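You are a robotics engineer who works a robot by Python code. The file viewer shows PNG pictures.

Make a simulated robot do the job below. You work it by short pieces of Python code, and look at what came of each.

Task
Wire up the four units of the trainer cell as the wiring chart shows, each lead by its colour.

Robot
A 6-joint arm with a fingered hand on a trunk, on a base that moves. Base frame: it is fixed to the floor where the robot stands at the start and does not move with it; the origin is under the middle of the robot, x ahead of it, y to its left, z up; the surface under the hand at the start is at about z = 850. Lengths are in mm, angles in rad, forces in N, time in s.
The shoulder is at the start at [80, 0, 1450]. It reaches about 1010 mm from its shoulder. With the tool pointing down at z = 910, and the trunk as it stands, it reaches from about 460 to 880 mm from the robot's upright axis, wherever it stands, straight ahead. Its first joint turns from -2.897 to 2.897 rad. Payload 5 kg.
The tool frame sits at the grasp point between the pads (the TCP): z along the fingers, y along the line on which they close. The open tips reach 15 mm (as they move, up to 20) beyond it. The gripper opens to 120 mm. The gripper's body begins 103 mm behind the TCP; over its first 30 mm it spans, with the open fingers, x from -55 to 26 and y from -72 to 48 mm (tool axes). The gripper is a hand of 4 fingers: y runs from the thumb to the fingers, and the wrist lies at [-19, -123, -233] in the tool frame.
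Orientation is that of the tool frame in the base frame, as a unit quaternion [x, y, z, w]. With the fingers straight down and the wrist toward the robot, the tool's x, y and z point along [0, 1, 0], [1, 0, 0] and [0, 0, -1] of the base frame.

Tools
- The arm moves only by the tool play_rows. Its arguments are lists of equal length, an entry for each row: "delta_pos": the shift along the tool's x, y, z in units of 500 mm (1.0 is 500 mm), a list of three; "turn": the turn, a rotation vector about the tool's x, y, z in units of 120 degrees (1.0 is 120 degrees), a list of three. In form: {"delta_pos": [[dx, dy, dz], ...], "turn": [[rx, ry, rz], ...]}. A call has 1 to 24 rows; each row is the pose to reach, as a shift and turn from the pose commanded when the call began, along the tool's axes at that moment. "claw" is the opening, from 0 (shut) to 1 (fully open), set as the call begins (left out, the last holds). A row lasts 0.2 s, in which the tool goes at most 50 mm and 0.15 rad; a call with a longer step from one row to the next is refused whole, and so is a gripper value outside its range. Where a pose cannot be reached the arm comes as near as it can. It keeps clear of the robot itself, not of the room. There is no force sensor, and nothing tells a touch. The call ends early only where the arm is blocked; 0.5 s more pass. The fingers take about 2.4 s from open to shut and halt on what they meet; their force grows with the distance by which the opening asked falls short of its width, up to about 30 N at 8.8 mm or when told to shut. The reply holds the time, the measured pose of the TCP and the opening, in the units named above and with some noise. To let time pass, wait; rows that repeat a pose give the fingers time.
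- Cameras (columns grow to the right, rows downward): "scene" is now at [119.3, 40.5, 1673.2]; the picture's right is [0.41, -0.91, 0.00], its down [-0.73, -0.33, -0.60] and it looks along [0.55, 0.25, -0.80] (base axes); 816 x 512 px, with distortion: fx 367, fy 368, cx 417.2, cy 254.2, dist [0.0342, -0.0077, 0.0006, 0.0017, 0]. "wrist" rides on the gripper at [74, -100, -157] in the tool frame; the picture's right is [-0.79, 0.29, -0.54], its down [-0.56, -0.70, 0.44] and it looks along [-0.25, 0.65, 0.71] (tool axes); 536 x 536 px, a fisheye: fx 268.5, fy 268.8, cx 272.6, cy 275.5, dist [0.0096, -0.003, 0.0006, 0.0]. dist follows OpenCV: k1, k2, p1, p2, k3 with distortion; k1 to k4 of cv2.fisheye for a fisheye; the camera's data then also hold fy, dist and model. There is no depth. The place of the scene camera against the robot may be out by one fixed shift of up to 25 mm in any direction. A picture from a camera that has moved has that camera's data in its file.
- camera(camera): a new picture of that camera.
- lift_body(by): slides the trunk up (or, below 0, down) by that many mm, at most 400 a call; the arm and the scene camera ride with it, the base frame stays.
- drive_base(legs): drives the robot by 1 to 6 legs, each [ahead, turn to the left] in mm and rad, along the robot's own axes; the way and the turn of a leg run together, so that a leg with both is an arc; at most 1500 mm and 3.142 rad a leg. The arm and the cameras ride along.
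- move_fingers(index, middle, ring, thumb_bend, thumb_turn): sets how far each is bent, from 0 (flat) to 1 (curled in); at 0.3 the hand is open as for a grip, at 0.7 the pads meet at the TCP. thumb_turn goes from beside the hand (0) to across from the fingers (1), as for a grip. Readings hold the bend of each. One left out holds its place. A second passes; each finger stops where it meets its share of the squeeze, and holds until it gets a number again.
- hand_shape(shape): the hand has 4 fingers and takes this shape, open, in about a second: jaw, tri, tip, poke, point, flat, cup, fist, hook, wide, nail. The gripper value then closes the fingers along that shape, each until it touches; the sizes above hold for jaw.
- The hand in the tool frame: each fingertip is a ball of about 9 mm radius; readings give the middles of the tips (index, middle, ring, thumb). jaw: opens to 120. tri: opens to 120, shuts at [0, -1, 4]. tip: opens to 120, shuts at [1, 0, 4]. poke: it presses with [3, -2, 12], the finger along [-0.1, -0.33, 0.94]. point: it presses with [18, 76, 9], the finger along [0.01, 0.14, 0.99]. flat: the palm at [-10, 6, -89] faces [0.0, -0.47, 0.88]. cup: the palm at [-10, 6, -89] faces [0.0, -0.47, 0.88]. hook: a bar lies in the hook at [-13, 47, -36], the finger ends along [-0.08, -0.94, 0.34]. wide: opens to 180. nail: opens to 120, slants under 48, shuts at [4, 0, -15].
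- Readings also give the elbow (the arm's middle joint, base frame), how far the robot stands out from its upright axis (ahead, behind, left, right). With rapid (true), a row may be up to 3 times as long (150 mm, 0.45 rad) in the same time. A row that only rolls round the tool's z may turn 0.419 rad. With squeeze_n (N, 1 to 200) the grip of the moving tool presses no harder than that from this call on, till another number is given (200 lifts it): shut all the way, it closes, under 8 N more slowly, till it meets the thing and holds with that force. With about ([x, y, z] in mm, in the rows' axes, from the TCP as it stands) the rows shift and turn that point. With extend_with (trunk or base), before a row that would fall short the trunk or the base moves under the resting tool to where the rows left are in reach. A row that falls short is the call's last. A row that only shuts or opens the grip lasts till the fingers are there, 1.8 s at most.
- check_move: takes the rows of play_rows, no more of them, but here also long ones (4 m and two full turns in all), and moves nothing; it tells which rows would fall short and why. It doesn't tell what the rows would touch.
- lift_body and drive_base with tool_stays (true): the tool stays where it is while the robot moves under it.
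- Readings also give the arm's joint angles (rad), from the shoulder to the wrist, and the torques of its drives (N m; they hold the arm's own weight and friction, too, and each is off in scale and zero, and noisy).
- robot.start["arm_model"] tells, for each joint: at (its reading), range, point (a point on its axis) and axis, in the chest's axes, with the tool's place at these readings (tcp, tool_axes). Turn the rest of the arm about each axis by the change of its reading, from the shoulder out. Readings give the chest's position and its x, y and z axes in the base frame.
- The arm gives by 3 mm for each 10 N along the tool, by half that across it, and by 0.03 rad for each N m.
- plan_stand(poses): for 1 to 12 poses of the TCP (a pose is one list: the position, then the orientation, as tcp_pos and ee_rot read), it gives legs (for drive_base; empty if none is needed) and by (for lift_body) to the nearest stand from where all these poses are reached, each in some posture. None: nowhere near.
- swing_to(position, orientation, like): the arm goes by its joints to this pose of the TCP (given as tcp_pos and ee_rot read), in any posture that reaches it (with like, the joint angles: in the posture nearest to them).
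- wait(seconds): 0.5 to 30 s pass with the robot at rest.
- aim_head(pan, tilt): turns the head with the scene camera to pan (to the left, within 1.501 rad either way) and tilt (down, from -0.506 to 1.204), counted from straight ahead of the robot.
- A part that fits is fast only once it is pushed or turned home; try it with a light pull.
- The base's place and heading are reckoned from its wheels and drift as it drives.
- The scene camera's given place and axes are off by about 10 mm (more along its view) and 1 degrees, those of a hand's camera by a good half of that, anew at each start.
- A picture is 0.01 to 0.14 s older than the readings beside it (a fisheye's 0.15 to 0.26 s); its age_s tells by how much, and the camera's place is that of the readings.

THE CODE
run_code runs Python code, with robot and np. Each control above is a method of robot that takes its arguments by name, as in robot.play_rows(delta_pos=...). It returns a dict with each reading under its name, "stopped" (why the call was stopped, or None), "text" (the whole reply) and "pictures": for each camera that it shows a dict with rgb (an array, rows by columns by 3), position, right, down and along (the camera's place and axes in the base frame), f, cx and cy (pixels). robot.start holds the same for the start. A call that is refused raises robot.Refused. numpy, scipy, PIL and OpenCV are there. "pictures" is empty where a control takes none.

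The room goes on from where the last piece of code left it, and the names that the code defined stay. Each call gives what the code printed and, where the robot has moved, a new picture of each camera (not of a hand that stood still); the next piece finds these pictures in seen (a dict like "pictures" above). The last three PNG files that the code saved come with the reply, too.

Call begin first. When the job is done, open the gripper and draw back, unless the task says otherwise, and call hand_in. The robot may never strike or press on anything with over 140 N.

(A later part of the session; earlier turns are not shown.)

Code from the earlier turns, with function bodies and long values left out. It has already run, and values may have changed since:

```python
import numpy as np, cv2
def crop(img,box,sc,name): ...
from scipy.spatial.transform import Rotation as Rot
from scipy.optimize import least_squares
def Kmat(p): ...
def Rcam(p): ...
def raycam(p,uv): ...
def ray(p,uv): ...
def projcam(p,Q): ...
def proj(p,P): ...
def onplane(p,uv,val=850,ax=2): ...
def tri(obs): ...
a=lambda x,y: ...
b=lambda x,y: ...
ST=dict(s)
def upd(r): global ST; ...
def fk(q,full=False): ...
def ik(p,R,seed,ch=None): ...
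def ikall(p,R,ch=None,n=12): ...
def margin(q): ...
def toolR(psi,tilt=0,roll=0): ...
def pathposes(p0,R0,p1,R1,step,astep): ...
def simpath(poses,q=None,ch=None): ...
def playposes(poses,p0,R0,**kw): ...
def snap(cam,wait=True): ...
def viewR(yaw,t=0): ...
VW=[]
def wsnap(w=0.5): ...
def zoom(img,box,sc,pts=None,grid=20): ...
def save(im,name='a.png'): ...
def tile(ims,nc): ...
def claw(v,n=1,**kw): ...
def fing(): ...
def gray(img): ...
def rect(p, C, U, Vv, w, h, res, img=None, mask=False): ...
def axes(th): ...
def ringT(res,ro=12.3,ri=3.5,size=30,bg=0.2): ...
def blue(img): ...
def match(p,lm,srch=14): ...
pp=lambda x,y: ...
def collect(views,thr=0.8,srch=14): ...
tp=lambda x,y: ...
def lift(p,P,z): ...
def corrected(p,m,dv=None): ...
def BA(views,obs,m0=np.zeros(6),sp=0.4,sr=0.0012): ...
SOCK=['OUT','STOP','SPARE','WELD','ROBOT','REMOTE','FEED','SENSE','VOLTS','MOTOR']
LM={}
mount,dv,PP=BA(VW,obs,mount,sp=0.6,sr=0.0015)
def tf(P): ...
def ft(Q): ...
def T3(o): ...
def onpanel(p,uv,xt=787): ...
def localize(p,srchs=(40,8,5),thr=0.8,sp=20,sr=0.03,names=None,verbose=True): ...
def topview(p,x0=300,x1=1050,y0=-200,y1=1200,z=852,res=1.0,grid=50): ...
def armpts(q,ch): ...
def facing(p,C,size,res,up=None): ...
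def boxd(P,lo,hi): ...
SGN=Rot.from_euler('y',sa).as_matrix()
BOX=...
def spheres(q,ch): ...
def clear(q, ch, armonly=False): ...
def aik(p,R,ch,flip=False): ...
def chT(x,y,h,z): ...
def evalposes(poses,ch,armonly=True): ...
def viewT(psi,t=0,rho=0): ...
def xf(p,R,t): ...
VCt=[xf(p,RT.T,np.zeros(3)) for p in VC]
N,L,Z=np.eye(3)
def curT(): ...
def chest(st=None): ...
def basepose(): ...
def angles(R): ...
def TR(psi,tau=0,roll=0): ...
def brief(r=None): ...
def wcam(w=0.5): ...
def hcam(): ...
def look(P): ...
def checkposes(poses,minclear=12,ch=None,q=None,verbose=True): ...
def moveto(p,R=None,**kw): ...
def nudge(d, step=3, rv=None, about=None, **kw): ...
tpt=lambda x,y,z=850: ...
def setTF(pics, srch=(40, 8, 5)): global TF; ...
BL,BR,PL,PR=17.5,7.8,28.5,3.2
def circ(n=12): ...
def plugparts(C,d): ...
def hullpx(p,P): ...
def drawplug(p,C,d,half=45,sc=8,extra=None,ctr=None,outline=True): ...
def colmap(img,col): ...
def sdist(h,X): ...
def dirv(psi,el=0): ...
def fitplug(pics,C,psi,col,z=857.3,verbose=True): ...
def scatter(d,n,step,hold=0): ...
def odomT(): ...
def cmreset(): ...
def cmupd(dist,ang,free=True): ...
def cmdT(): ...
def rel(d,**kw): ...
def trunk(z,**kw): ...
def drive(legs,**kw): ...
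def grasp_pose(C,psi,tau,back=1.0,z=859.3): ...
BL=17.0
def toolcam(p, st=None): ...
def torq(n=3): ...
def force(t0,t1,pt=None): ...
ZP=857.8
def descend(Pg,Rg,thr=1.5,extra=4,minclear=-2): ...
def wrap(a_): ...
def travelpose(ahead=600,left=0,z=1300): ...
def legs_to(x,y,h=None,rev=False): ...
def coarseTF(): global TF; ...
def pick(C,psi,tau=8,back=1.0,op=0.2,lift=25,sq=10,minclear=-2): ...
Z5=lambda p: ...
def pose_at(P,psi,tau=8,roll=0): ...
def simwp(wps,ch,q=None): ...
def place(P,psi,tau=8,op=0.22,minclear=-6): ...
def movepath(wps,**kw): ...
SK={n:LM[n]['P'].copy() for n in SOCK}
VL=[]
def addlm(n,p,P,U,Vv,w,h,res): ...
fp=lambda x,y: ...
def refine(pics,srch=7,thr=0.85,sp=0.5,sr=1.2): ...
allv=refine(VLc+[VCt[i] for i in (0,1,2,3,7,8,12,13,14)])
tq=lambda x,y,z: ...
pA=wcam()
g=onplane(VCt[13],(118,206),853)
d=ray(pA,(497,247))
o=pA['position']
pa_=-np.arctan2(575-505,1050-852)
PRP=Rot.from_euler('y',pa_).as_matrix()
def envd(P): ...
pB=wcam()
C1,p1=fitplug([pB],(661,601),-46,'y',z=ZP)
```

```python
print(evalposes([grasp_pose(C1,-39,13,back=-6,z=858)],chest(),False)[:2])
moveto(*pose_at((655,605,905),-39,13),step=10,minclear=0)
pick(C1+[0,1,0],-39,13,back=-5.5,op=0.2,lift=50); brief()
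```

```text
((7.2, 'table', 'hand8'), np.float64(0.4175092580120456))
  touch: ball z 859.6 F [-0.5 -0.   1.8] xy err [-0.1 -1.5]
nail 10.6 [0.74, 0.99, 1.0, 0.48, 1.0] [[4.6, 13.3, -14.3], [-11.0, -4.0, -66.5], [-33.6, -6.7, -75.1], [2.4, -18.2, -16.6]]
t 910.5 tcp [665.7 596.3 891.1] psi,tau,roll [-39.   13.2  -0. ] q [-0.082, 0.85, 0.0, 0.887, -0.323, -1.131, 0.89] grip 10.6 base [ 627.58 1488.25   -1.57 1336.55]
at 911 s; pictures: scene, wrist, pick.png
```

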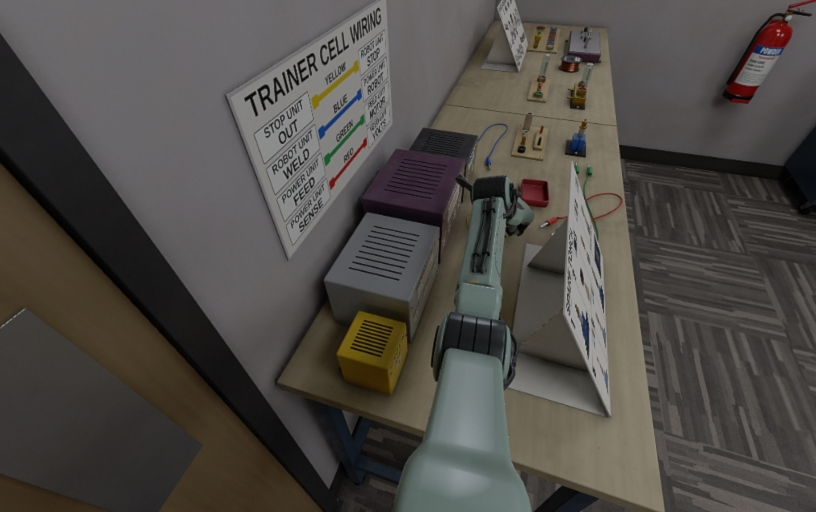

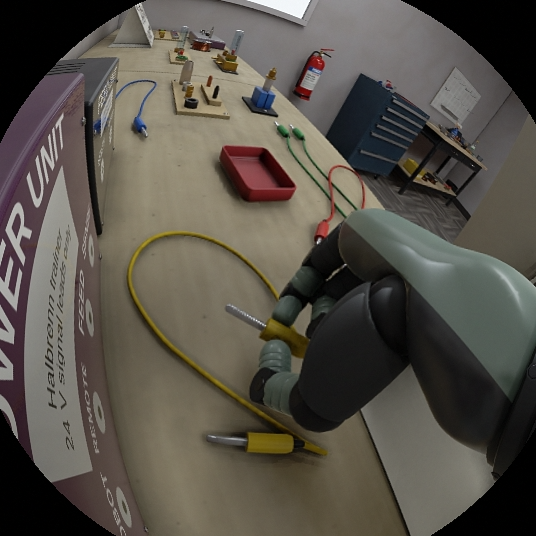

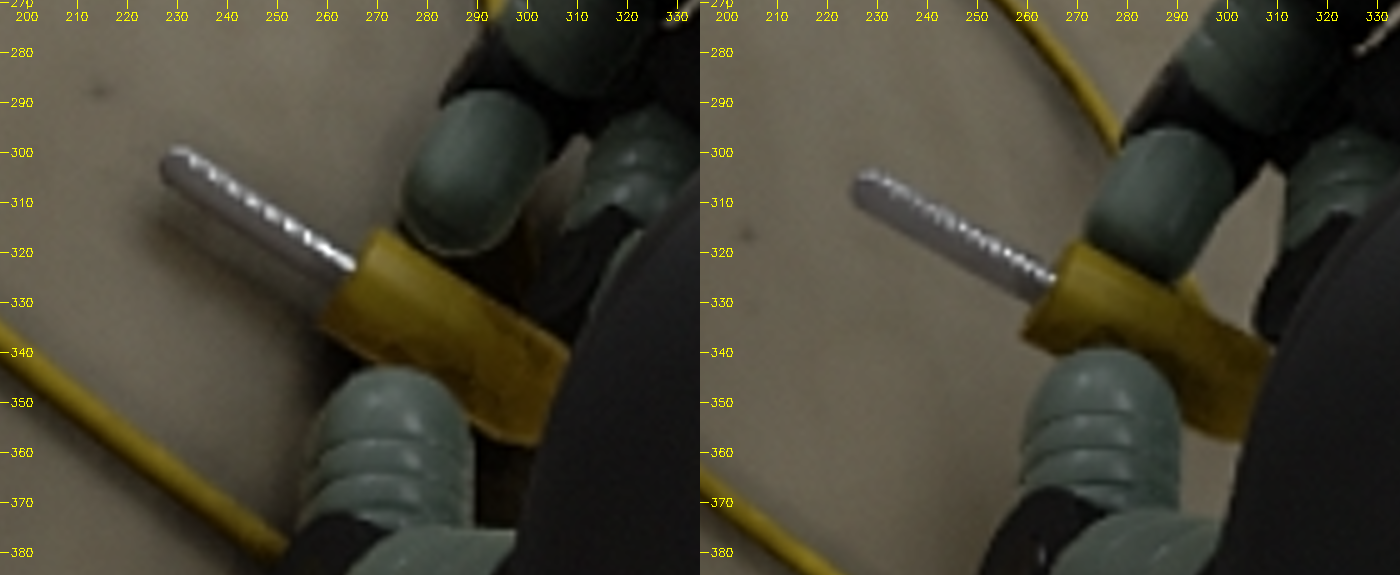

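```python
movepath([pose_at((675,640,930),-20,13),pose_at((695,720,935),0,13)],step=12,minclear=8)
trunk(1555,tool_stays=True); brief()
movepath([pose_at((700,850,990),0,13),pose_at((700,1023,930),0,13),pose_at((705,1023,900),0,13)],step=15); brief(); fing()
def fingermask(img):
    I=cv2.GaussianBlur(img.astype(np.float32),(0,0),0.6)+2;r,g,b_=I[...,0],I[...,1],I[...,2]
    m=((g/r>1.06)&(g/r<1.45)&(b_/r>0.97)&(b_/g<1.08))|((I.max(2)<48)&(I.max(2)-I.min(2)<12))
    m=cv2.morphologyEx(m.astype(np.uint8),cv2.MORPH_OPEN,np.ones((4,4),np.uint8))
    return cv2.dilate(m,np.ones((5,5),np.uint8))>0
def pinmap(img):
    I=img.astype(np.float32)+3; return np.clip((I[...,2]/I[...,0]-0.78)/0.2,0,1)
def handdir(yaw,pit): return np.array([np.cos(yaw)*np.cos(pit),np.sin(yaw)*np.cos(pit),np.sin(pit)])
def fithand(p,col,x0,prior,sd=(1.0,1.0,3.0,3.0),usepin=True,verbose=True):
    # x: centre (tool frame), yaw, pitch in degrees (pitch>0: pin toward tool +z)
    c=toolcam(p); img=p['rgb']; fm=fingermask(img); cm=colmap(img,col); pm=pinmap(img); x=np.array(x0,float)
    parts=lambda x:plugparts(x[:3],handdir(*np.radians(x[3:5])))
    for mg,soft in [(9,2.5),(4,1.0),(3,0.7)]:
        pr=parts(x);D=[]
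        for k,mp in [('body',cm)]+([('pin',pm)] if usepin else []):
            h=hullpx(c,pr[k]);lo=np.floor(h.min(0)-mg).astype(int);hi=np.ceil(h.max(0)+mg).astype(int)
            X=np.stack(np.meshgrid(np.arange(lo[0],hi[0]),np.arange(lo[1],hi[1])),-1).reshape(-1,2)
            X=X[(sdist(h,X)<mg)&~fm[X[:,1],X[:,0]]]
            if k=='pin': X=X[sdist(hullpx(c,pr['body']),X)>3+mg*0.5]
            else: X=X[(X[:,0]<300)]
            D.append((k,X,mp[X[:,1],X[:,0]]))
        def f(x):
            pr=parts(x);d=handdir(*np.radians(x[3:5]));pc=x[:3]+d*((prior[0]-x[0])/d[0])
            r=[(1/(1+np.exp(np.clip(sdist(hullpx(c,pr[k]),X)/soft*2,-30,30)))-m)/0.5 for k,X,m in D]
            return np.concatenate(r+[(np.r_[pc[1:],x[3:5]]-prior[1:])/np.array(sd)*3])
        o=least_squares(f,x,jac=lambda x:np.stack([(f(x+e*.05)-f(x-e*.05))/.1 for e in np.eye(5)],1),loss='soft_l1',max_nfev=12);x=o.x
    d=handdir(*np.radians(x[3:5])); tip=x[:3]+d*(BL+PL)
    if verbose: print('hand fit',x.round(1),'tip',tip.round(1),'px',proj(c,tip).round(1))
    return x
def showhand(p,x,sc=7,half=55,extra=None):
    c=toolcam(p); return drawplug(c,x[:3],handdir(*np.radians(x[3:5])),half,sc,extra)
pA=wcam(); PRI=np.array([3.6,-2.4,-15.0,-3,13.])
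XH=fithand(pA,'y',[-2,-2.4,-16,-3,13],PRI)
pAl=localize(pA,(5,4),sp=0.8,sr=0.002)
save(tile([showhand(pA,XH),zoom((np.dstack([colmap(pA['rgb'],'y'),fingermask(pA['rgb']),pinmap(pA['rgb'])])*255).astype(np.uint8),(210,270,320,380),7)],2))
```

```text
t 918.0 tcp [693.  720.5 919. ] psi,tau,roll [-0.3 13.1  0.2] q [0.014, 0.504, 0.0, 0.963, 0.253, -0.829, -0.038] grip 10.7 base [ 627.54 1488.14   -1.57 1553.35]
t 924.0 tcp [ 704.6 1025.   884. ] psi,tau,roll [ 0.2 13.  -0.1] q [-0.016, -0.286, 0.0, 1.836, 0.218, -0.899, 0.016] grip 10.5 base [ 627.6  1488.54   -1.57 1553.35]
nail 10.5 [0.74, 0.99, 1.0, 0.48, 1.0] [[5.4, 12.3, -15.3], [-11.2, -3.1, -67.4], [-33.3, -6.4, -74.8], [3.4, -18.2, -16.4]]
hand fit [ -8.4   2.5  -7.5  -8.1 -12.7] tip [ 35.5  -3.7 -17.5] px [238.  308.3]
loc n 13 med 0.13 out 0 d [ 1.045 -0.78   0.406  0.996 -1.252 -0.461] sd [0.1 0.1 0.2 0.7 0.9 0.5]
at 925 s; pictures: scene, wrist, a.png
```

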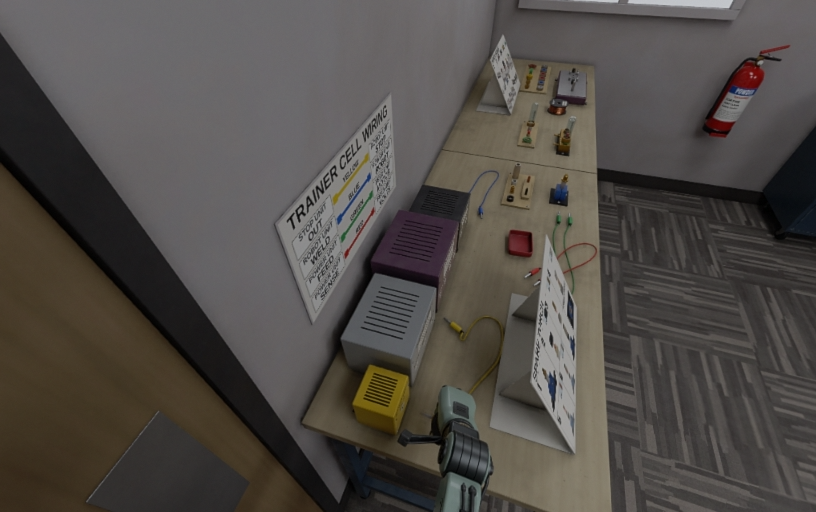

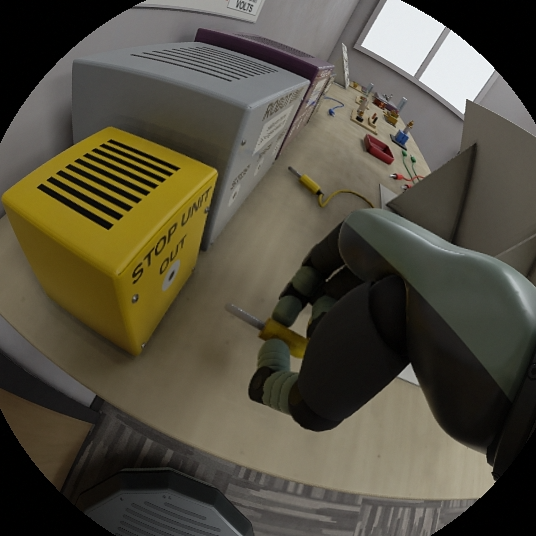

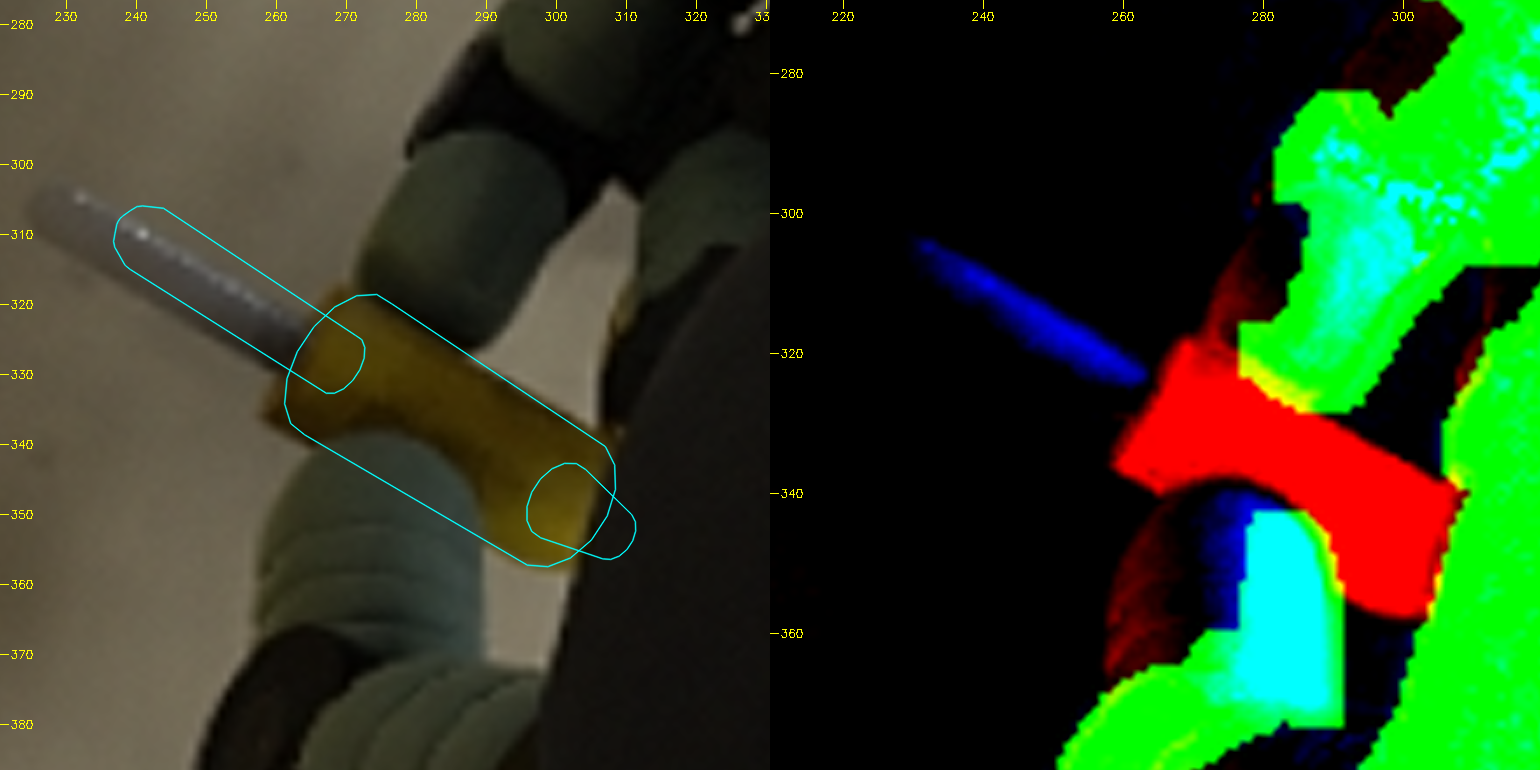

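```python
from scipy.ndimage import map_coordinates, gaussian_filter
from scipy.optimize import minimize
def contour(c,x,rear=False):
    C=x[:3];d=handdir(*np.radians(x[3:5])); v=C+d*30-c['position'];v/=np.linalg.norm(v); e=np.cross(d,v);e/=np.linalg.norm(e)
    P=[];Nn=[];W=[]
    for s_ in np.linspace(BL+3,BL+PL-PR,12):
        for sg in(1,-1): P.append(C+d*s_+e*sg*PR);Nn.append(e*sg);W.append(1)
    for a_ in np.linspace(-1.2,1.2,7):
        n=d*np.cos(a_)+e*np.sin(a_);P.append(C+d*(BL+PL-PR)+n*PR);Nn.append(n);W.append(0.8)
    for t in(-6.5,-5.5,-4.5,4.5,5.5,6.5): P.append(C+d*BL+e*t);Nn.append(d);W.append(1.0)
    for s_ in (15.5,14,12.5):
        for sg in(1,-1): P.append(C+d*s_+e*sg*BR);Nn.append(e*sg);W.append(0.7)
    P=np.array(P);u=proj(c,P);n=proj(c,P+np.array(Nn)*0.5)-u
    return u,n/np.linalg.norm(n,axis=1,keepdims=True),np.array(W)
def fithand(p,x0,prior,sd=(1.0,1.0,3.0,3.0),rng=(5,3,7),verbose=True):
    c=toolcam(p); I=np.log(p['rgb'].astype(np.float32)+8)
    I=np.dstack([I.mean(2),2*(I[...,2]-I[...,0]),2*(I[...,1]-I[...,0])])
    def grads(sg): return [np.dstack([gaussian_filter(I[...,k],sg,order=o) for k in range(3)]) for o in((0,1),(1,0))]
    def score(x,G):
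        u,n,W=contour(c,x); g=0
        for k in range(3):
            g=g+(map_coordinates(G[0][...,k],u[:,::-1].T,order=1)*n[:,0]+map_coordinates(G[1][...,k],u[:,::-1].T,order=1)*n[:,1])**2
        return (W*np.sqrt(np.sqrt(g)+0.005)).sum()
    x0=np.array(x0,float); mk=lambda t:x0+np.array([t[0],t[1],t[0]*np.tan(np.radians(x0[4])),t[2],0])
    G=grads(1.1)
    cand=[(score(mk((a_,b_,c_)),G),a_,b_,c_) for a_ in np.arange(-rng[0],rng[0]+.1,1.25) for b_ in np.arange(-rng[1],rng[1]+.1,1.0) for c_ in np.arange(-rng[2],rng[2]+.1,1.4)]
    cand.sort(reverse=True); G=grads(0.8)
    os_=[minimize(lambda t:-score(mk(t),G),np.array(cd[1:]),method='Nelder-Mead',options=dict(initial_simplex=np.array(cd[1:])+np.r_[np.zeros((1,3)),np.eye(3)*0.6],xatol=0.03,fatol=1e-3)) for cd in cand[:3]]
    x=mk(min(os_,key=lambda o:o.fun).x)
    key=lambda x:proj(c,np.array([x[:3]+handdir(*np.radians(x[3:5]))*s_ for s_ in(BL,BL+PL)])); uv=key(x)
    ax=(uv[1]-uv[0])/np.linalg.norm(uv[1]-uv[0]); nx=np.array([-ax[1],ax[0]])
    def f(x):
        d=handdir(*np.radians(x[3:5]));pc=x[:3]+d*((prior[0]-x[0])/d[0]); r=key(x)-uv
        return np.r_[r@nx/0.1,r@ax/0.7,(np.r_[pc[1:],x[3:5]]-prior[1:])/np.array(sd)]
    x=least_squares(f,x).x; tip=x[:3]+handdir(*np.radians(x[3:5]))*(BL+PL)
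    if verbose: print('hand fit',x.round(1),'tip',tip.round(1),'px',uv.round(1).tolist())
    return x
XH=fithand(pA,[-2,-2.4,-16.3,-3,13],PRI)
pk=dict(pA); 
save(showhand(pA,XH,9,45))
```

```text
hand fit [ -3.7  -2.7 -16.2   2.2   9.9] tip [41.1 -1.  -8.4] px [[263.7, 326.5], [226.6, 305.4]]
at 925 s; pictures: a.png
```

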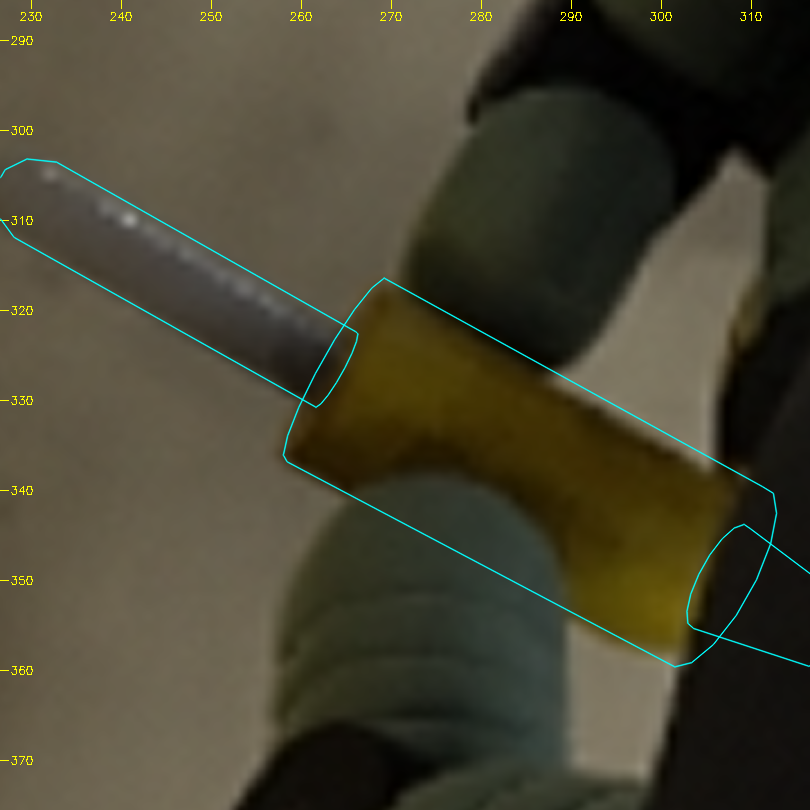

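```python
def plugworld(p,x,loc=None):
    # plug front-face centre, tip and direction in the table frame, for picture p (loc: the same picture, located by landmarks)
    c=toolcam(p); q=loc or p; R=Rcam(q)@Rcam(c).T; t=q['position']-R@c['position']
    d=R@handdir(*np.radians(x[3:5])); C=R@x[:3]+t
    return C+d*BL,C+d*(BL+PL),d
def tip_pose(tip,x,roll=0):
    # tool pose that puts the pin tip at 'tip' with the plug along +N
    d=handdir(*np.radians(x[3:5])); R0=TR(0,x[4],roll)
    w=R0@d; ax=np.cross(w,N); R=Rot.from_rotvec(ax/np.linalg.norm(ax)*np.arcsin(np.linalg.norm(ax))).as_matrix()@R0 if np.linalg.norm(ax)>1e-6 else R0
    return np.array(tip,float)-R@(x[:3]+d*(BL+PL)),R
def tippx(p,x): return proj(toolcam(p),x[:3]+handdir(*np.radians(x[3:5]))*(BL+PL))
def probe_top(y,ztop,x,prior,roll=0):
    movepath([tip_pose((750,y,ztop+14),x,roll),tip_pose((800,y,ztop+12),x,roll)],step=10,minclear=4)
    p=wcam(); x=fithand(p,x,prior,rng=(1.25,1,1.4)); u0=tippx(p,x); out=[]
    moveto(*tip_pose((800,y,ztop+8),x,roll),step=2,minclear=2)
    for k in range(12):
        p=wcam(); pl=localize(p,(4,3),sp=0.8,sr=0.002,verbose=False); xk=fithand(p,x,prior,rng=(0,1,1.4),verbose=False)
        f_,tip,d=plugworld(p,x,pl); du=tippx(p,xk)-u0; gap=(tip-d*PR)[2]-PR-ztop
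        c=toolcam(p); R=curT()[1]; tt=x[:3]+handdir(*np.radians(x[3:5]))*(BL+PL); g=proj(c,tt+R.T@Z)-proj(c,tt)
        ax=proj(c,tt+R.T@d)-proj(c,tt);nx=np.array([-ax[1],ax[0]]); defl=(du@nx)/(g@nx)
        out.append((gap,defl)); print('  gap %.1f defl %.1f'%(gap,defl),'loc z %.1f'%(pl['position']-p['position'])[2])
        if defl>1.3: break
        rel((0,0,-1.1),step=2,minclear=-3,free=False)
    rel((0,0,8),step=2,minclear=-3); moveto(*tip_pose((750,y,ztop+10),x,roll),step=10,minclear=2)
    return x,out
XH,out=probe_top(1023,960.1,XH,PRI)
pA=wcam(); XH2=fithand(pA,XH,PRI,rng=(1.25,1,1.4)); save(showhand(pA,XH2,8,55))
```

```text
hand fit [ -2.8  -2.6 -16.1   2.6   9.6] tip [42.1 -0.6 -8.6] px [[262.9, 326.1], [225.8, 304.5]]
  gap 4.0 defl -2.3 loc z -1.0
  gap 3.6 defl -2.2 loc z 0.4
  gap 3.6 defl -2.2 loc z 0.2
  gap 1.0 defl -2.0 loc z 0.3
  gap -0.2 defl 3.6 loc z 0.0
hand fit [ -3.2  -3.8 -15.6   2.    9.8] tip [41.6 -2.2 -7.8] px [[263.7, 326.8], [226.5, 305.7]]
at 938 s; pictures: scene, wrist, a.png
```

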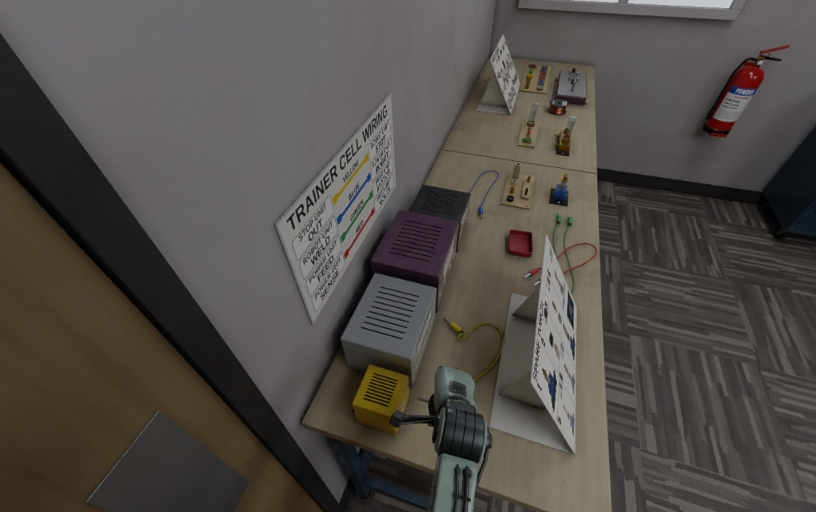

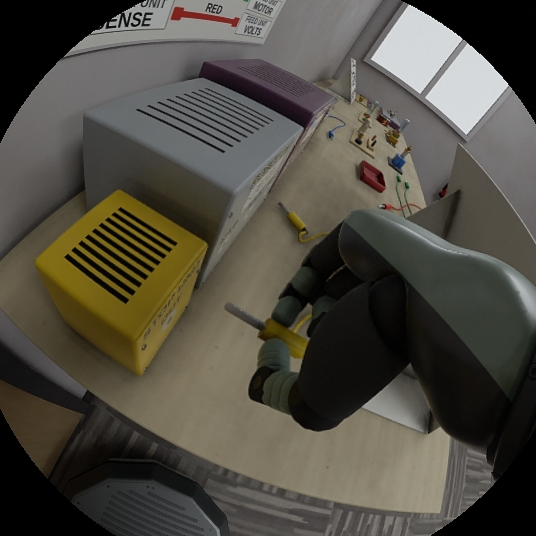

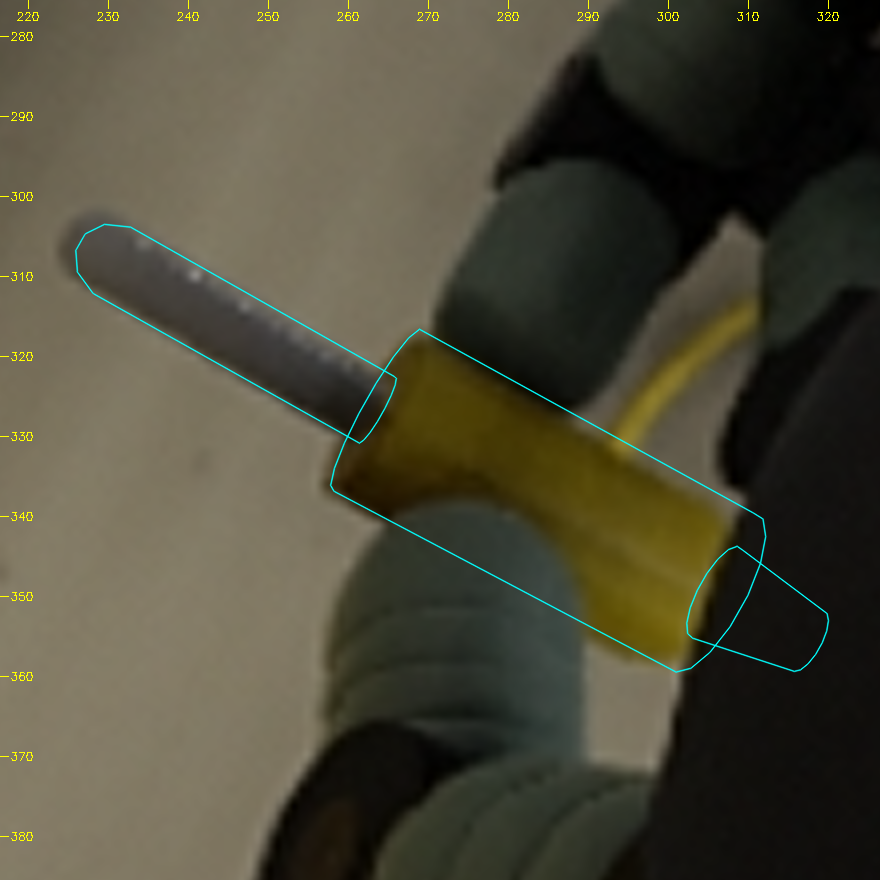

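```python
PL,PR=30.0,3.3
XH=fithand(pA,XH2,PRI,rng=(2.5,2,2.8))
S=SK['OUT']
moveto(*tip_pose(S-[30,0,-20],XH),step=12); moveto(*tip_pose(S-[25,0,0],XH),step=8)
def measure(S,x,prior,n=1,rng=(1.25,1,1.4),verbose=True):
    p=wcam(); pl=localize(p,(4,3),sp=0.8,sr=0.002,verbose=verbose); x=fithand(p,x,prior,rng=rng,verbose=verbose)
    f_,tip,d=plugworld(p,x,pl); print('  tip-socket',(tip-S).round(1),'front',(f_-S).round(1),'dir deg',np.degrees(d[1:]).round(1))
    return p,pl,x,tip
def showins(p,pl,x,S,sc=7,half=55,outline=True):
    f_,tip,d=plugworld(p,x,pl); C=f_-d*BL
    im=drawplug(pl,C,d,half,sc,ctr=(tip+f_)/2,outline=outline); u=proj(pl,(tip+f_)/2);x0,y0=int(u[0]-half),int(u[1]-half)
    c,s_=circ(24)
    for r_ in(3.6,12.3):
        h=proj(pl,S+r_*(c[:,None]*L+s_[:,None]*Z)); cv2.polylines(im,[np.round(((h-[x0,y0]+.5)*sc-.5)*16).astype(np.int32)],True,(255,0,255),1,cv2.LINE_AA,4)
    return im
p,pl,XH,tip=measure(S,XH,PRI); ims=[showins(p,pl,XH,S,7,60)]
rel(S-[6,0,0]-tip,step=4,minclear=5)
p,pl,XH,tip=measure(S,XH,PRI); ims.append(showins(p,pl,XH,S,7,60)); save(tile(ims,2)); brief()
```

```text
hand fit [ -3.3  -3.8 -15.5   2.2   9.7] tip [43.  -2.  -7.6] px [[263.8, 326.8], [224.9, 304.5]]
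loc n 10 med 0.13 out 0 d [-0.714  1.247 -0.08  -0.13  -0.616 -2.678] sd [0.1 0.1 0.2 0.7 1.  0.6]
hand fit [ -1.8  -1.3 -16.6   1.7  10.3] tip [44.4  0.1 -8.2] px [[263.8, 326.7], [224.5, 304.8]]
  tip-socket [-26.3  -1.3   2.3] front [-56.3  -1.5   2.7] dir deg [ 0.3 -0.7]
loc n 5 med 0.14 out 0 d [-0.369  0.657 -0.477 -0.942 -0.487 -1.51 ] sd [0.2 0.1 0.3 1.  1.3 0.7]
hand fit [ -3.6  -1.2 -17.1   1.9  10. ] tip [42.6  0.3 -8.9] px [[263.8, 326.8], [224.6, 304.8]]
  tip-socket [-4.4 -1.2 -2. ] front [-34.4  -1.3  -1.8] dir deg [ 0.1 -0.3]
t 942.7 tcp [ 742.6 1020.7  882.6] psi,tau,roll [2.  9.6 0.2] q [-0.182, -0.258, 0.0, 1.826, 0.056, -0.908, 0.187] grip 9.3 base [ 627.57 1488.34   -1.57 1553.35]
at 943 s; pictures: scene, wrist, a.png
```

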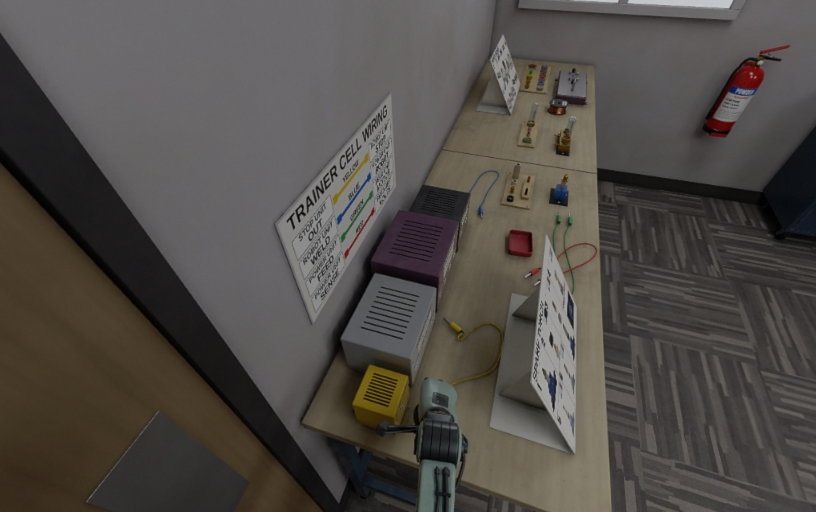

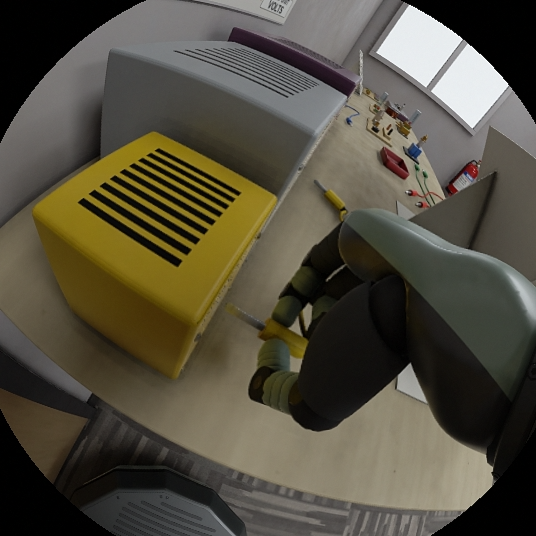

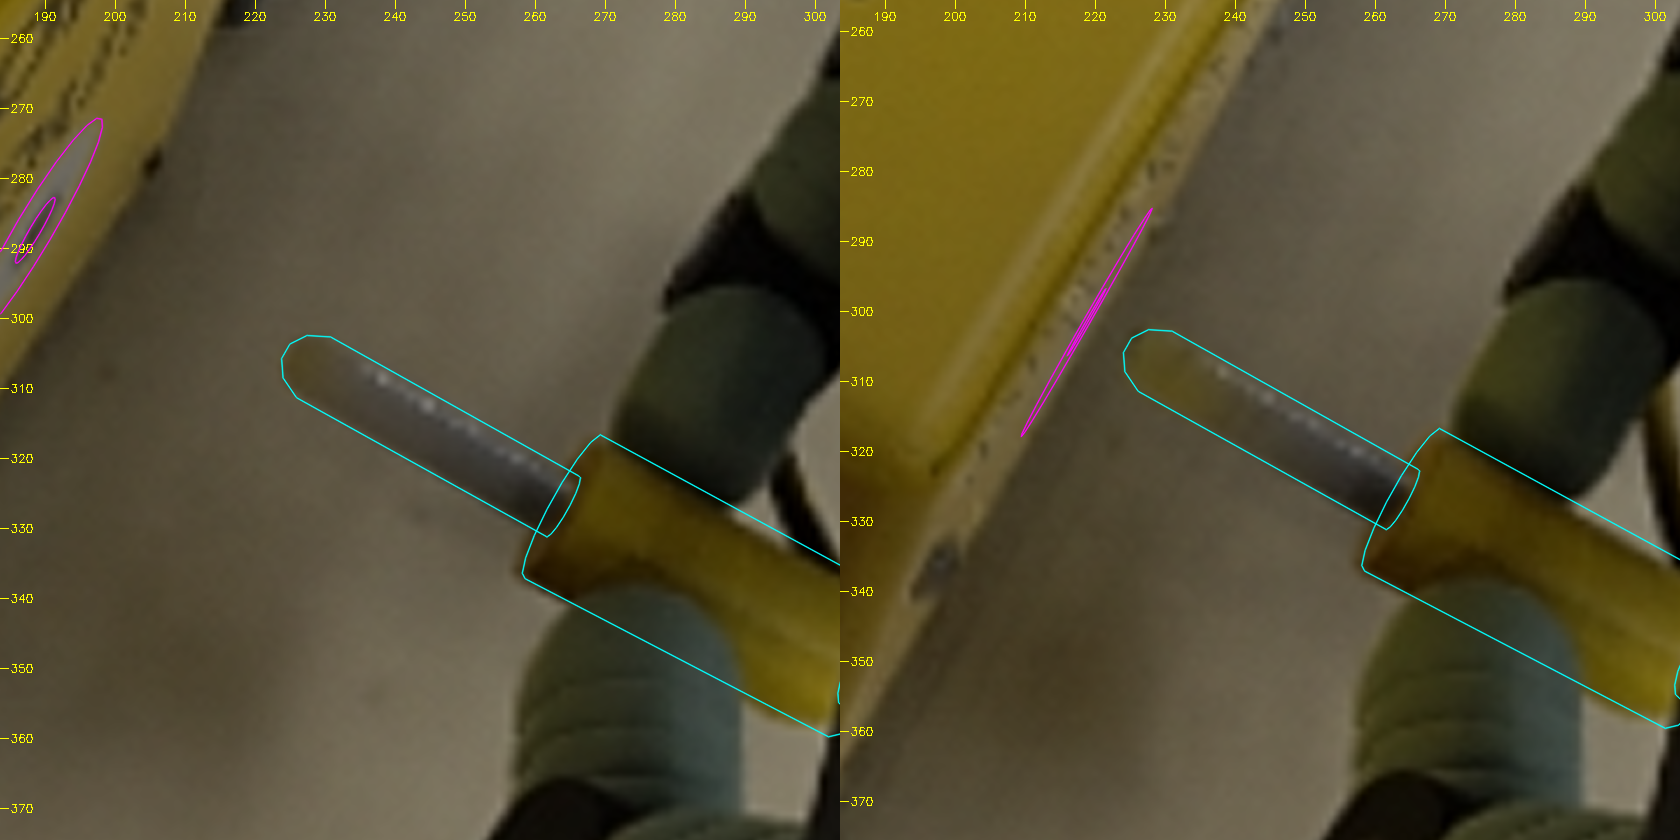

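```python
def rawtool(p):
    raw=p.get('raw',p); st=raw['st']; R=Rot.from_quat(st['ee_rot']).as_matrix()
    return R.T@(raw['position']-np.array(st['tcp_pos'])),Rot.from_matrix(R.T@Rcam(raw))
A=[rawtool(q) for q in VW+VL+[p,pA,pB]]
Pm=np.mean([a_[0] for a_ in A],0); Rm=Rot.concatenate([a_[1] for a_ in A]).mean()
for a_ in A: print(a_[0].round(1),((a_[1]*Rm.inv()).as_rotvec()*1000).round(1))
print(Pm,Rm.as_matrix())
for k in range(4):
    q=wcam(); print(ST['tcp_pos'],ST['ee_rot'],q['raw']['position'],q['raw']['along'],ST['joint angles'])
```

```text
[  71.1 -100.  -157.3] [ 0.5 -0.2  1.2]
[  72.8 -102.4 -155.3] [ 0.3  1.  -0.7]
[  71.8 -100.6 -157.4] [ 0.1  1.6 -1.2]
[  74.3 -101.  -157.9] [ 1.2  0.9 -4. ]
[  73.3 -100.6 -157.7] [-0.1  0.1  1.3]
[  73.1 -102.4 -155.7] [-1.4  1.1  0.1]
[  73.5 -102.2 -156.6] [ 1.6 -2.1  2. ]
[  72.1 -102.2 -156.7] [ 0.8 -0.8  0.4]
[  73.2 -102.1 -156.5] [ 1.2 -0.8  1.3]
[  72.  -102.5 -158.3] [-0.6  0.2  1.4]
[  70.9 -100.6 -156.5] [ 5.   1.1 -1.2]
[  70.5 -103.2 -156.7] [-1.9 -0.1  1.2]
[  73.4 -103.1 -156.6] [-0.8 -2.6  0.1]
[  75.  -101.6 -157. ] [-1.7  1.4  2. ]
[  73.4 -100.5 -156. ] [ 1.8 -0.4  1. ]
[  72.   -99.3 -158.2] [-1.6  0.2 -0.7]
[  69.8 -100.3 -155. ] [-3.2 -0.9 -0.7]
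[  72.4  -98.  -158.7] [-1.3 -2.1 -1.1]
[  73.9 -101.2 -156.7] [-0.3 -1.4  1.2]
[  71.7 -100.1 -156.6] [ 0.2 -0.7  0.2]
[  71.7  -99.1 -157.3] [-0.2  0.5  1.3]
[  71.8  -99.1 -156.9] [ 0.1 -0.2  1.3]
[  71.9  -97.8 -158.5] [ 1.5  0.5 -0.7]
[  71.9 -101.  -157.5] [ 0.6  1.7 -3.3]
[  72.7  -97.2 -155.5] [-1.7  2.1 -2.2]
[  72.406 -100.729 -156.924] [[-0.789 -0.56  -0.252]
 [ 0.288 -0.7    0.653]
 [-0.542  0.443  0.714]]
[632.5, 1106.0, 882.0] [0.993, 0.083, 0.084, -0.008] [ 659.9 1209.4 1050.5] [-0.017 -0.663 -0.749] [-0.182, -0.258, 0.0, 1.826, 0.056, -0.908, 0.187]
[632.5, 1105.9, 882.0] [0.993, 0.083, 0.084, -0.008] [ 659.9 1209.4 1050.5] [-0.017 -0.663 -0.749] [-0.182, -0.258, 0.0, 1.826, 0.056, -0.908, 0.187]
[632.5, 1105.9, 882.0] [0.993, 0.083, 0.084, -0.008] [ 659.9 1209.4 1050.5] [-0.017 -0.663 -0.749] [-0.182, -0.258, 0.0, 1.826, 0.056, -0.908, 0.187]
[632.5, 1105.9, 882.0] [0.993, 0.083, 0.084, -0.008] [ 659.9 1209.4 1050.5] [-0.017 -0.663 -0.749] [-0.182, -0.258, 0.0, 1.826, 0.056, -0.908, 0.187]
at 945 s; pictures: scene, wrist
```

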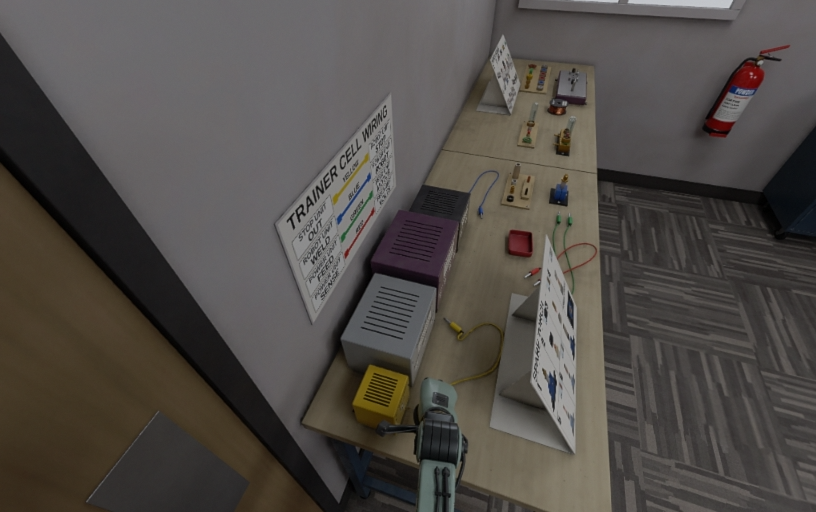

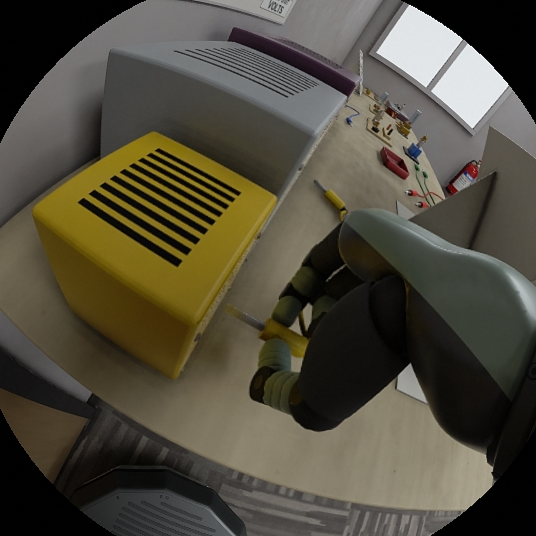

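```python
_R=Rm.as_matrix()
TC0=corrected(dict(pA,position=Pm,right=_R[:,0],down=_R[:,1],along=_R[:,2]),mount); print(TC0['position'])
def toolcam(p,st=None): return dict(TC0,rgb=p['rgb'])
def toolfrom(pl):
    R=Rcam(pl)@Rcam(TC0).T; return pl['position']-R@TC0['position'],R
XH=fithand(q,XH,PRI,rng=(2.5,2,2.8))
rel((-30,0,0),step=8,minclear=4)
def probe_top(y,ztop,x,prior,roll=0):
    movepath([tip_pose((750,y,ztop+14),x,roll),tip_pose((800,y,ztop+12),x,roll)],step=10,minclear=4)
    p=wcam(); x=fithand(p,x,prior,rng=(1.25,1,1.4)); u0=tippx(p,x); out=[];ims=[]
    moveto(*tip_pose((800,y,ztop+7),x,roll),step=2,minclear=2)
    for k in range(12):
        p=wcam(); pl=localize(p,(4,3),sp=1.0,sr=0.002,verbose=False); xk=fithand(p,x,prior,rng=(0,1,1.4),verbose=False)
        f_,tip,d=plugworld(p,x,pl); du=tippx(p,xk)-u0; gap=(tip-d*PR)[2]-PR-ztop
        c=toolcam(p); R=curT()[1]; tt=x[:3]+handdir(*np.radians(x[3:5]))*(BL+PL); g=proj(c,tt+R.T@Z)-proj(c,tt)
        ax=proj(c,tt+R.T@d)-proj(c,tt);nx=np.array([-ax[1],ax[0]]); defl=(du@nx)/(g@nx)
        out.append((gap,defl)); print('  gap %.1f defl %.1f'%(gap,defl),'true-cmd',(toolfrom(pl)[0]-cmdT()[0]).round(1),'read-cmd',(curT()[0]-cmdT()[0]).round(1))
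        ims.append(showhand(p,x,6,35,None))
        if defl>1.8: break
        rel((0,0,-1.1),step=2,minclear=-3,free=False)
    rel((0,0,8),step=2,minclear=-3,free=False); moveto(*tip_pose((750,y,ztop+10),x,roll),step=10,minclear=2)
    return x,out,ims
def showhand(p,x,sc=7,half=55,extra=None):
    c=toolcam(p); d=handdir(*np.radians(x[3:5])); return drawplug(c,x[:3],d,half,sc,extra,ctr=x[:3]+d*25)
XH,out,ims=probe_top(1023,960.1,XH,PRI); save(tile(ims,4))
```

```text
[  71.884  -94.455 -157.875]
hand fit [ -3.6  -3.4 -15.9   0.6  10.6] tip [42.6 -2.9 -7.2] px [[264.5, 327.1], [224.4, 305.9]]
hand fit [ -3.1  -3.6 -15.6   1.2  10.4] tip [43.1 -2.7 -7.1] px [[263.5, 326.7], [224.0, 305.3]]
  gap 4.2 defl -0.1 true-cmd [-0.5 -2.3  0.5] read-cmd [ 0.4  0.  -0. ]
  gap 2.3 defl -0.2 true-cmd [-0.4 -2.5 -0.3] read-cmd [ 0.1 -0.9  0.4]
  gap 1.1 defl -0.2 true-cmd [-0.4 -2.6 -0.4] read-cmd [ 0.3 -0.5  0.7]
  gap 0.1 defl 1.2 true-cmd [-0.4 -2.6 -0.3] read-cmd [-0.4 -2.  -0.1]
  gap -0.9 defl 3.4 true-cmd [-0.7 -1.6 -0.2] read-cmd [-0.4  0.4 -0.6]
at 958 s; pictures: scene, wrist, a.png
```

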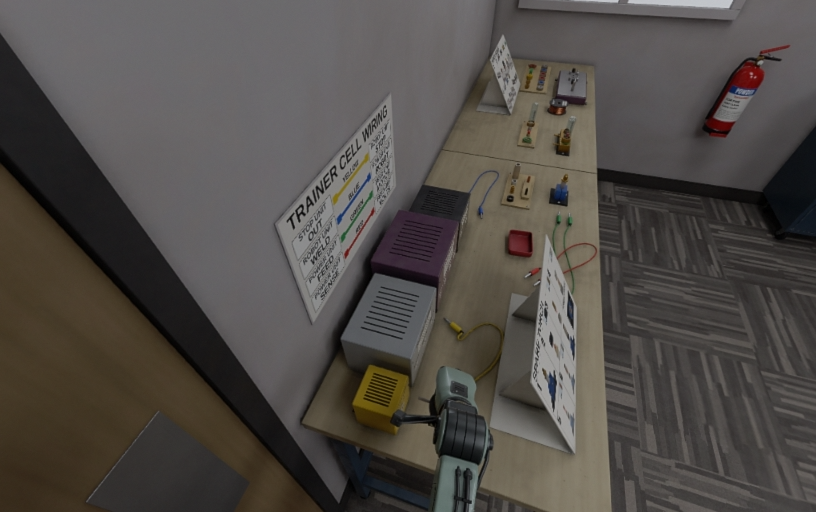

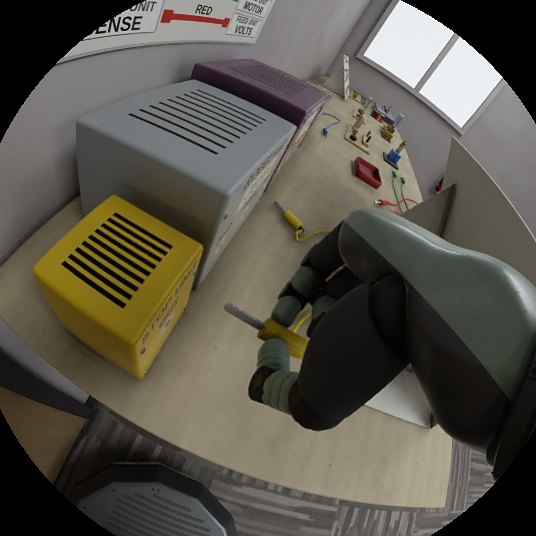

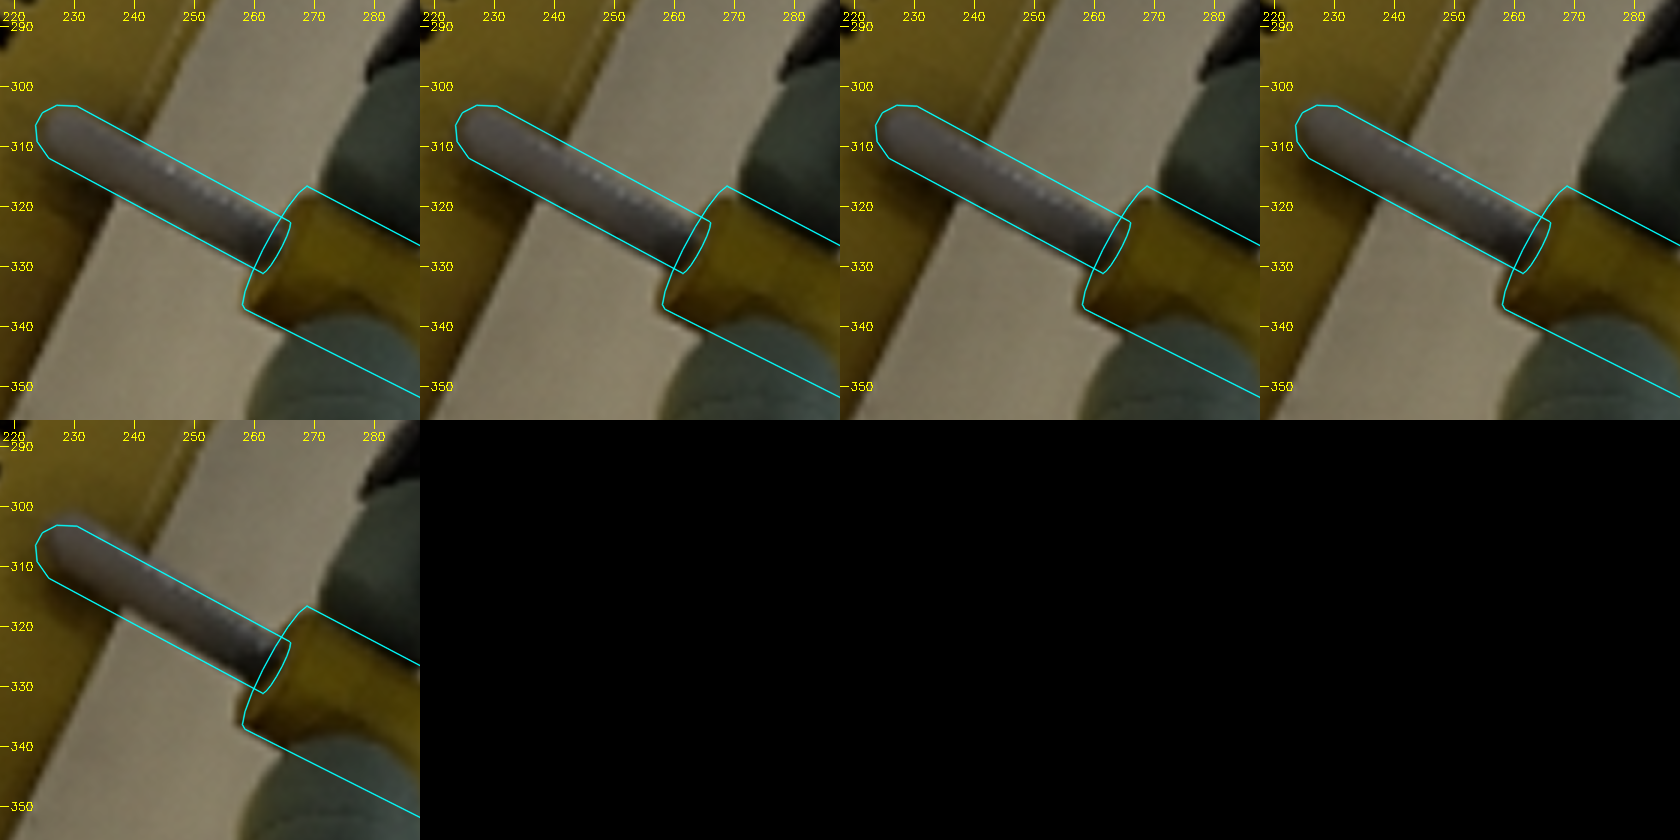

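```python
def align(S,x,prior,off=(0,0,0),stand=5,roll=0,tol=0.35,minclear=3):
    off=np.array(off,float)
    for k in range(4):
        p,pl,x,tip=measure(S,x,prior,verbose=(k==0))
        e=S-[stand,0,0]-(tip+off)
        if np.abs(e[1:]).max()<tol and abs(e[0])<2: break
        rel(e,step=4,minclear=minclear,free=False)
    return p,pl,x,tip
def push(steps,t0,Fmax,minclear=-6,n=2):
    for d in steps:
        rel((d,0,0),step=1.5,minclear=minclear,free=False); F=force(t0,torq(n)); print('  cmd x %.1f read'%cmdT()[0][0],curT()[0].round(1),'F',F.round(1),ST['grip_width'])
        if -F[0]>Fmax: return False
    return True
moveto(*tip_pose(S-[30,0,-20],XH),step=12); moveto(*tip_pose(S-[20,0,0],XH),step=8)
p,pl,XH,tip=align(S,XH,PRI,(0,-0.5,-0.6)); ims=[showins(p,pl,XH,S,7,60)]
t0=torq(5)
push([3,2,2,2,2,2,2],t0,4.0)
p,pl,X2,tip=measure(S,XH,PRI); ims.append(showins(p,pl,XH,S,7,60)); save(tile(ims,2))
```

```text
loc n 8 med 0.13 out 0 d [-1.544 -0.097  0.893  0.913 -0.007 -0.759] sd [0.1 0.1 0.2 0.7 0.8 0.5]
hand fit [ -3.2  -3.7 -15.6   1.1  10.5] tip [43.  -2.8 -7. ] px [[263.6, 327.1], [224.0, 305.7]]
  tip-socket [-20.3  -2.9  -0.5] front [-50.3  -2.9  -0.4] dir deg [-0.  -0.2]
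  tip-socket [-5.1  1.1  0.2] front [-35.1   1.    0.4] dir deg [ 0.3 -0.4]
  tip-socket [-5.   0.6  0.5] front [-35.    0.4   0.7] dir deg [ 0.3 -0.4]
  cmd x 744.3 read [ 745.4 1022.9  887.7] F [ 0.1  0.2 -0.1] 8.6
  cmd x 746.3 read [ 746.7 1022.6  887.6] F [0.1 0.4 0.1] 8.6
  cmd x 748.3 read [ 747.8 1022.3  887.1] F [ 0.1  0.1 -0.1] 8.6
  cmd x 750.3 read [ 750.1 1022.3  886.8] F [ 0.2 -0.8 -1.1] 8.6
  cmd x 752.3 read [ 752.7 1022.7  886.5] F [ 0.1 -0.  -0.2] 8.6
  cmd x 754.3 read [ 754.1 1021.6  885.3] F [ 0.6 -0.6 -1. ] 8.6
  cmd x 756.3 read [ 755.1 1021.6  886.4] F [-0.7  0.5  0.8] 8.6
loc n 6 med 0.09 out 0 d [ 0.432 -0.311  0.293  1.257 -0.967 -1.102] sd [0.2 0.1 0.2 0.8 1.2 0.6]
hand fit [ -3.3  -3.5 -15.7   0.3  11. ] tip [42.8 -3.2 -6.8] px [[263.7, 327.1], [223.8, 306.4]]
  tip-socket [9.1 1.1 0.4] front [-20.9   0.6   0.8] dir deg [ 0.8 -0.8]
at 975 s; pictures: scene, wrist, a.png
```

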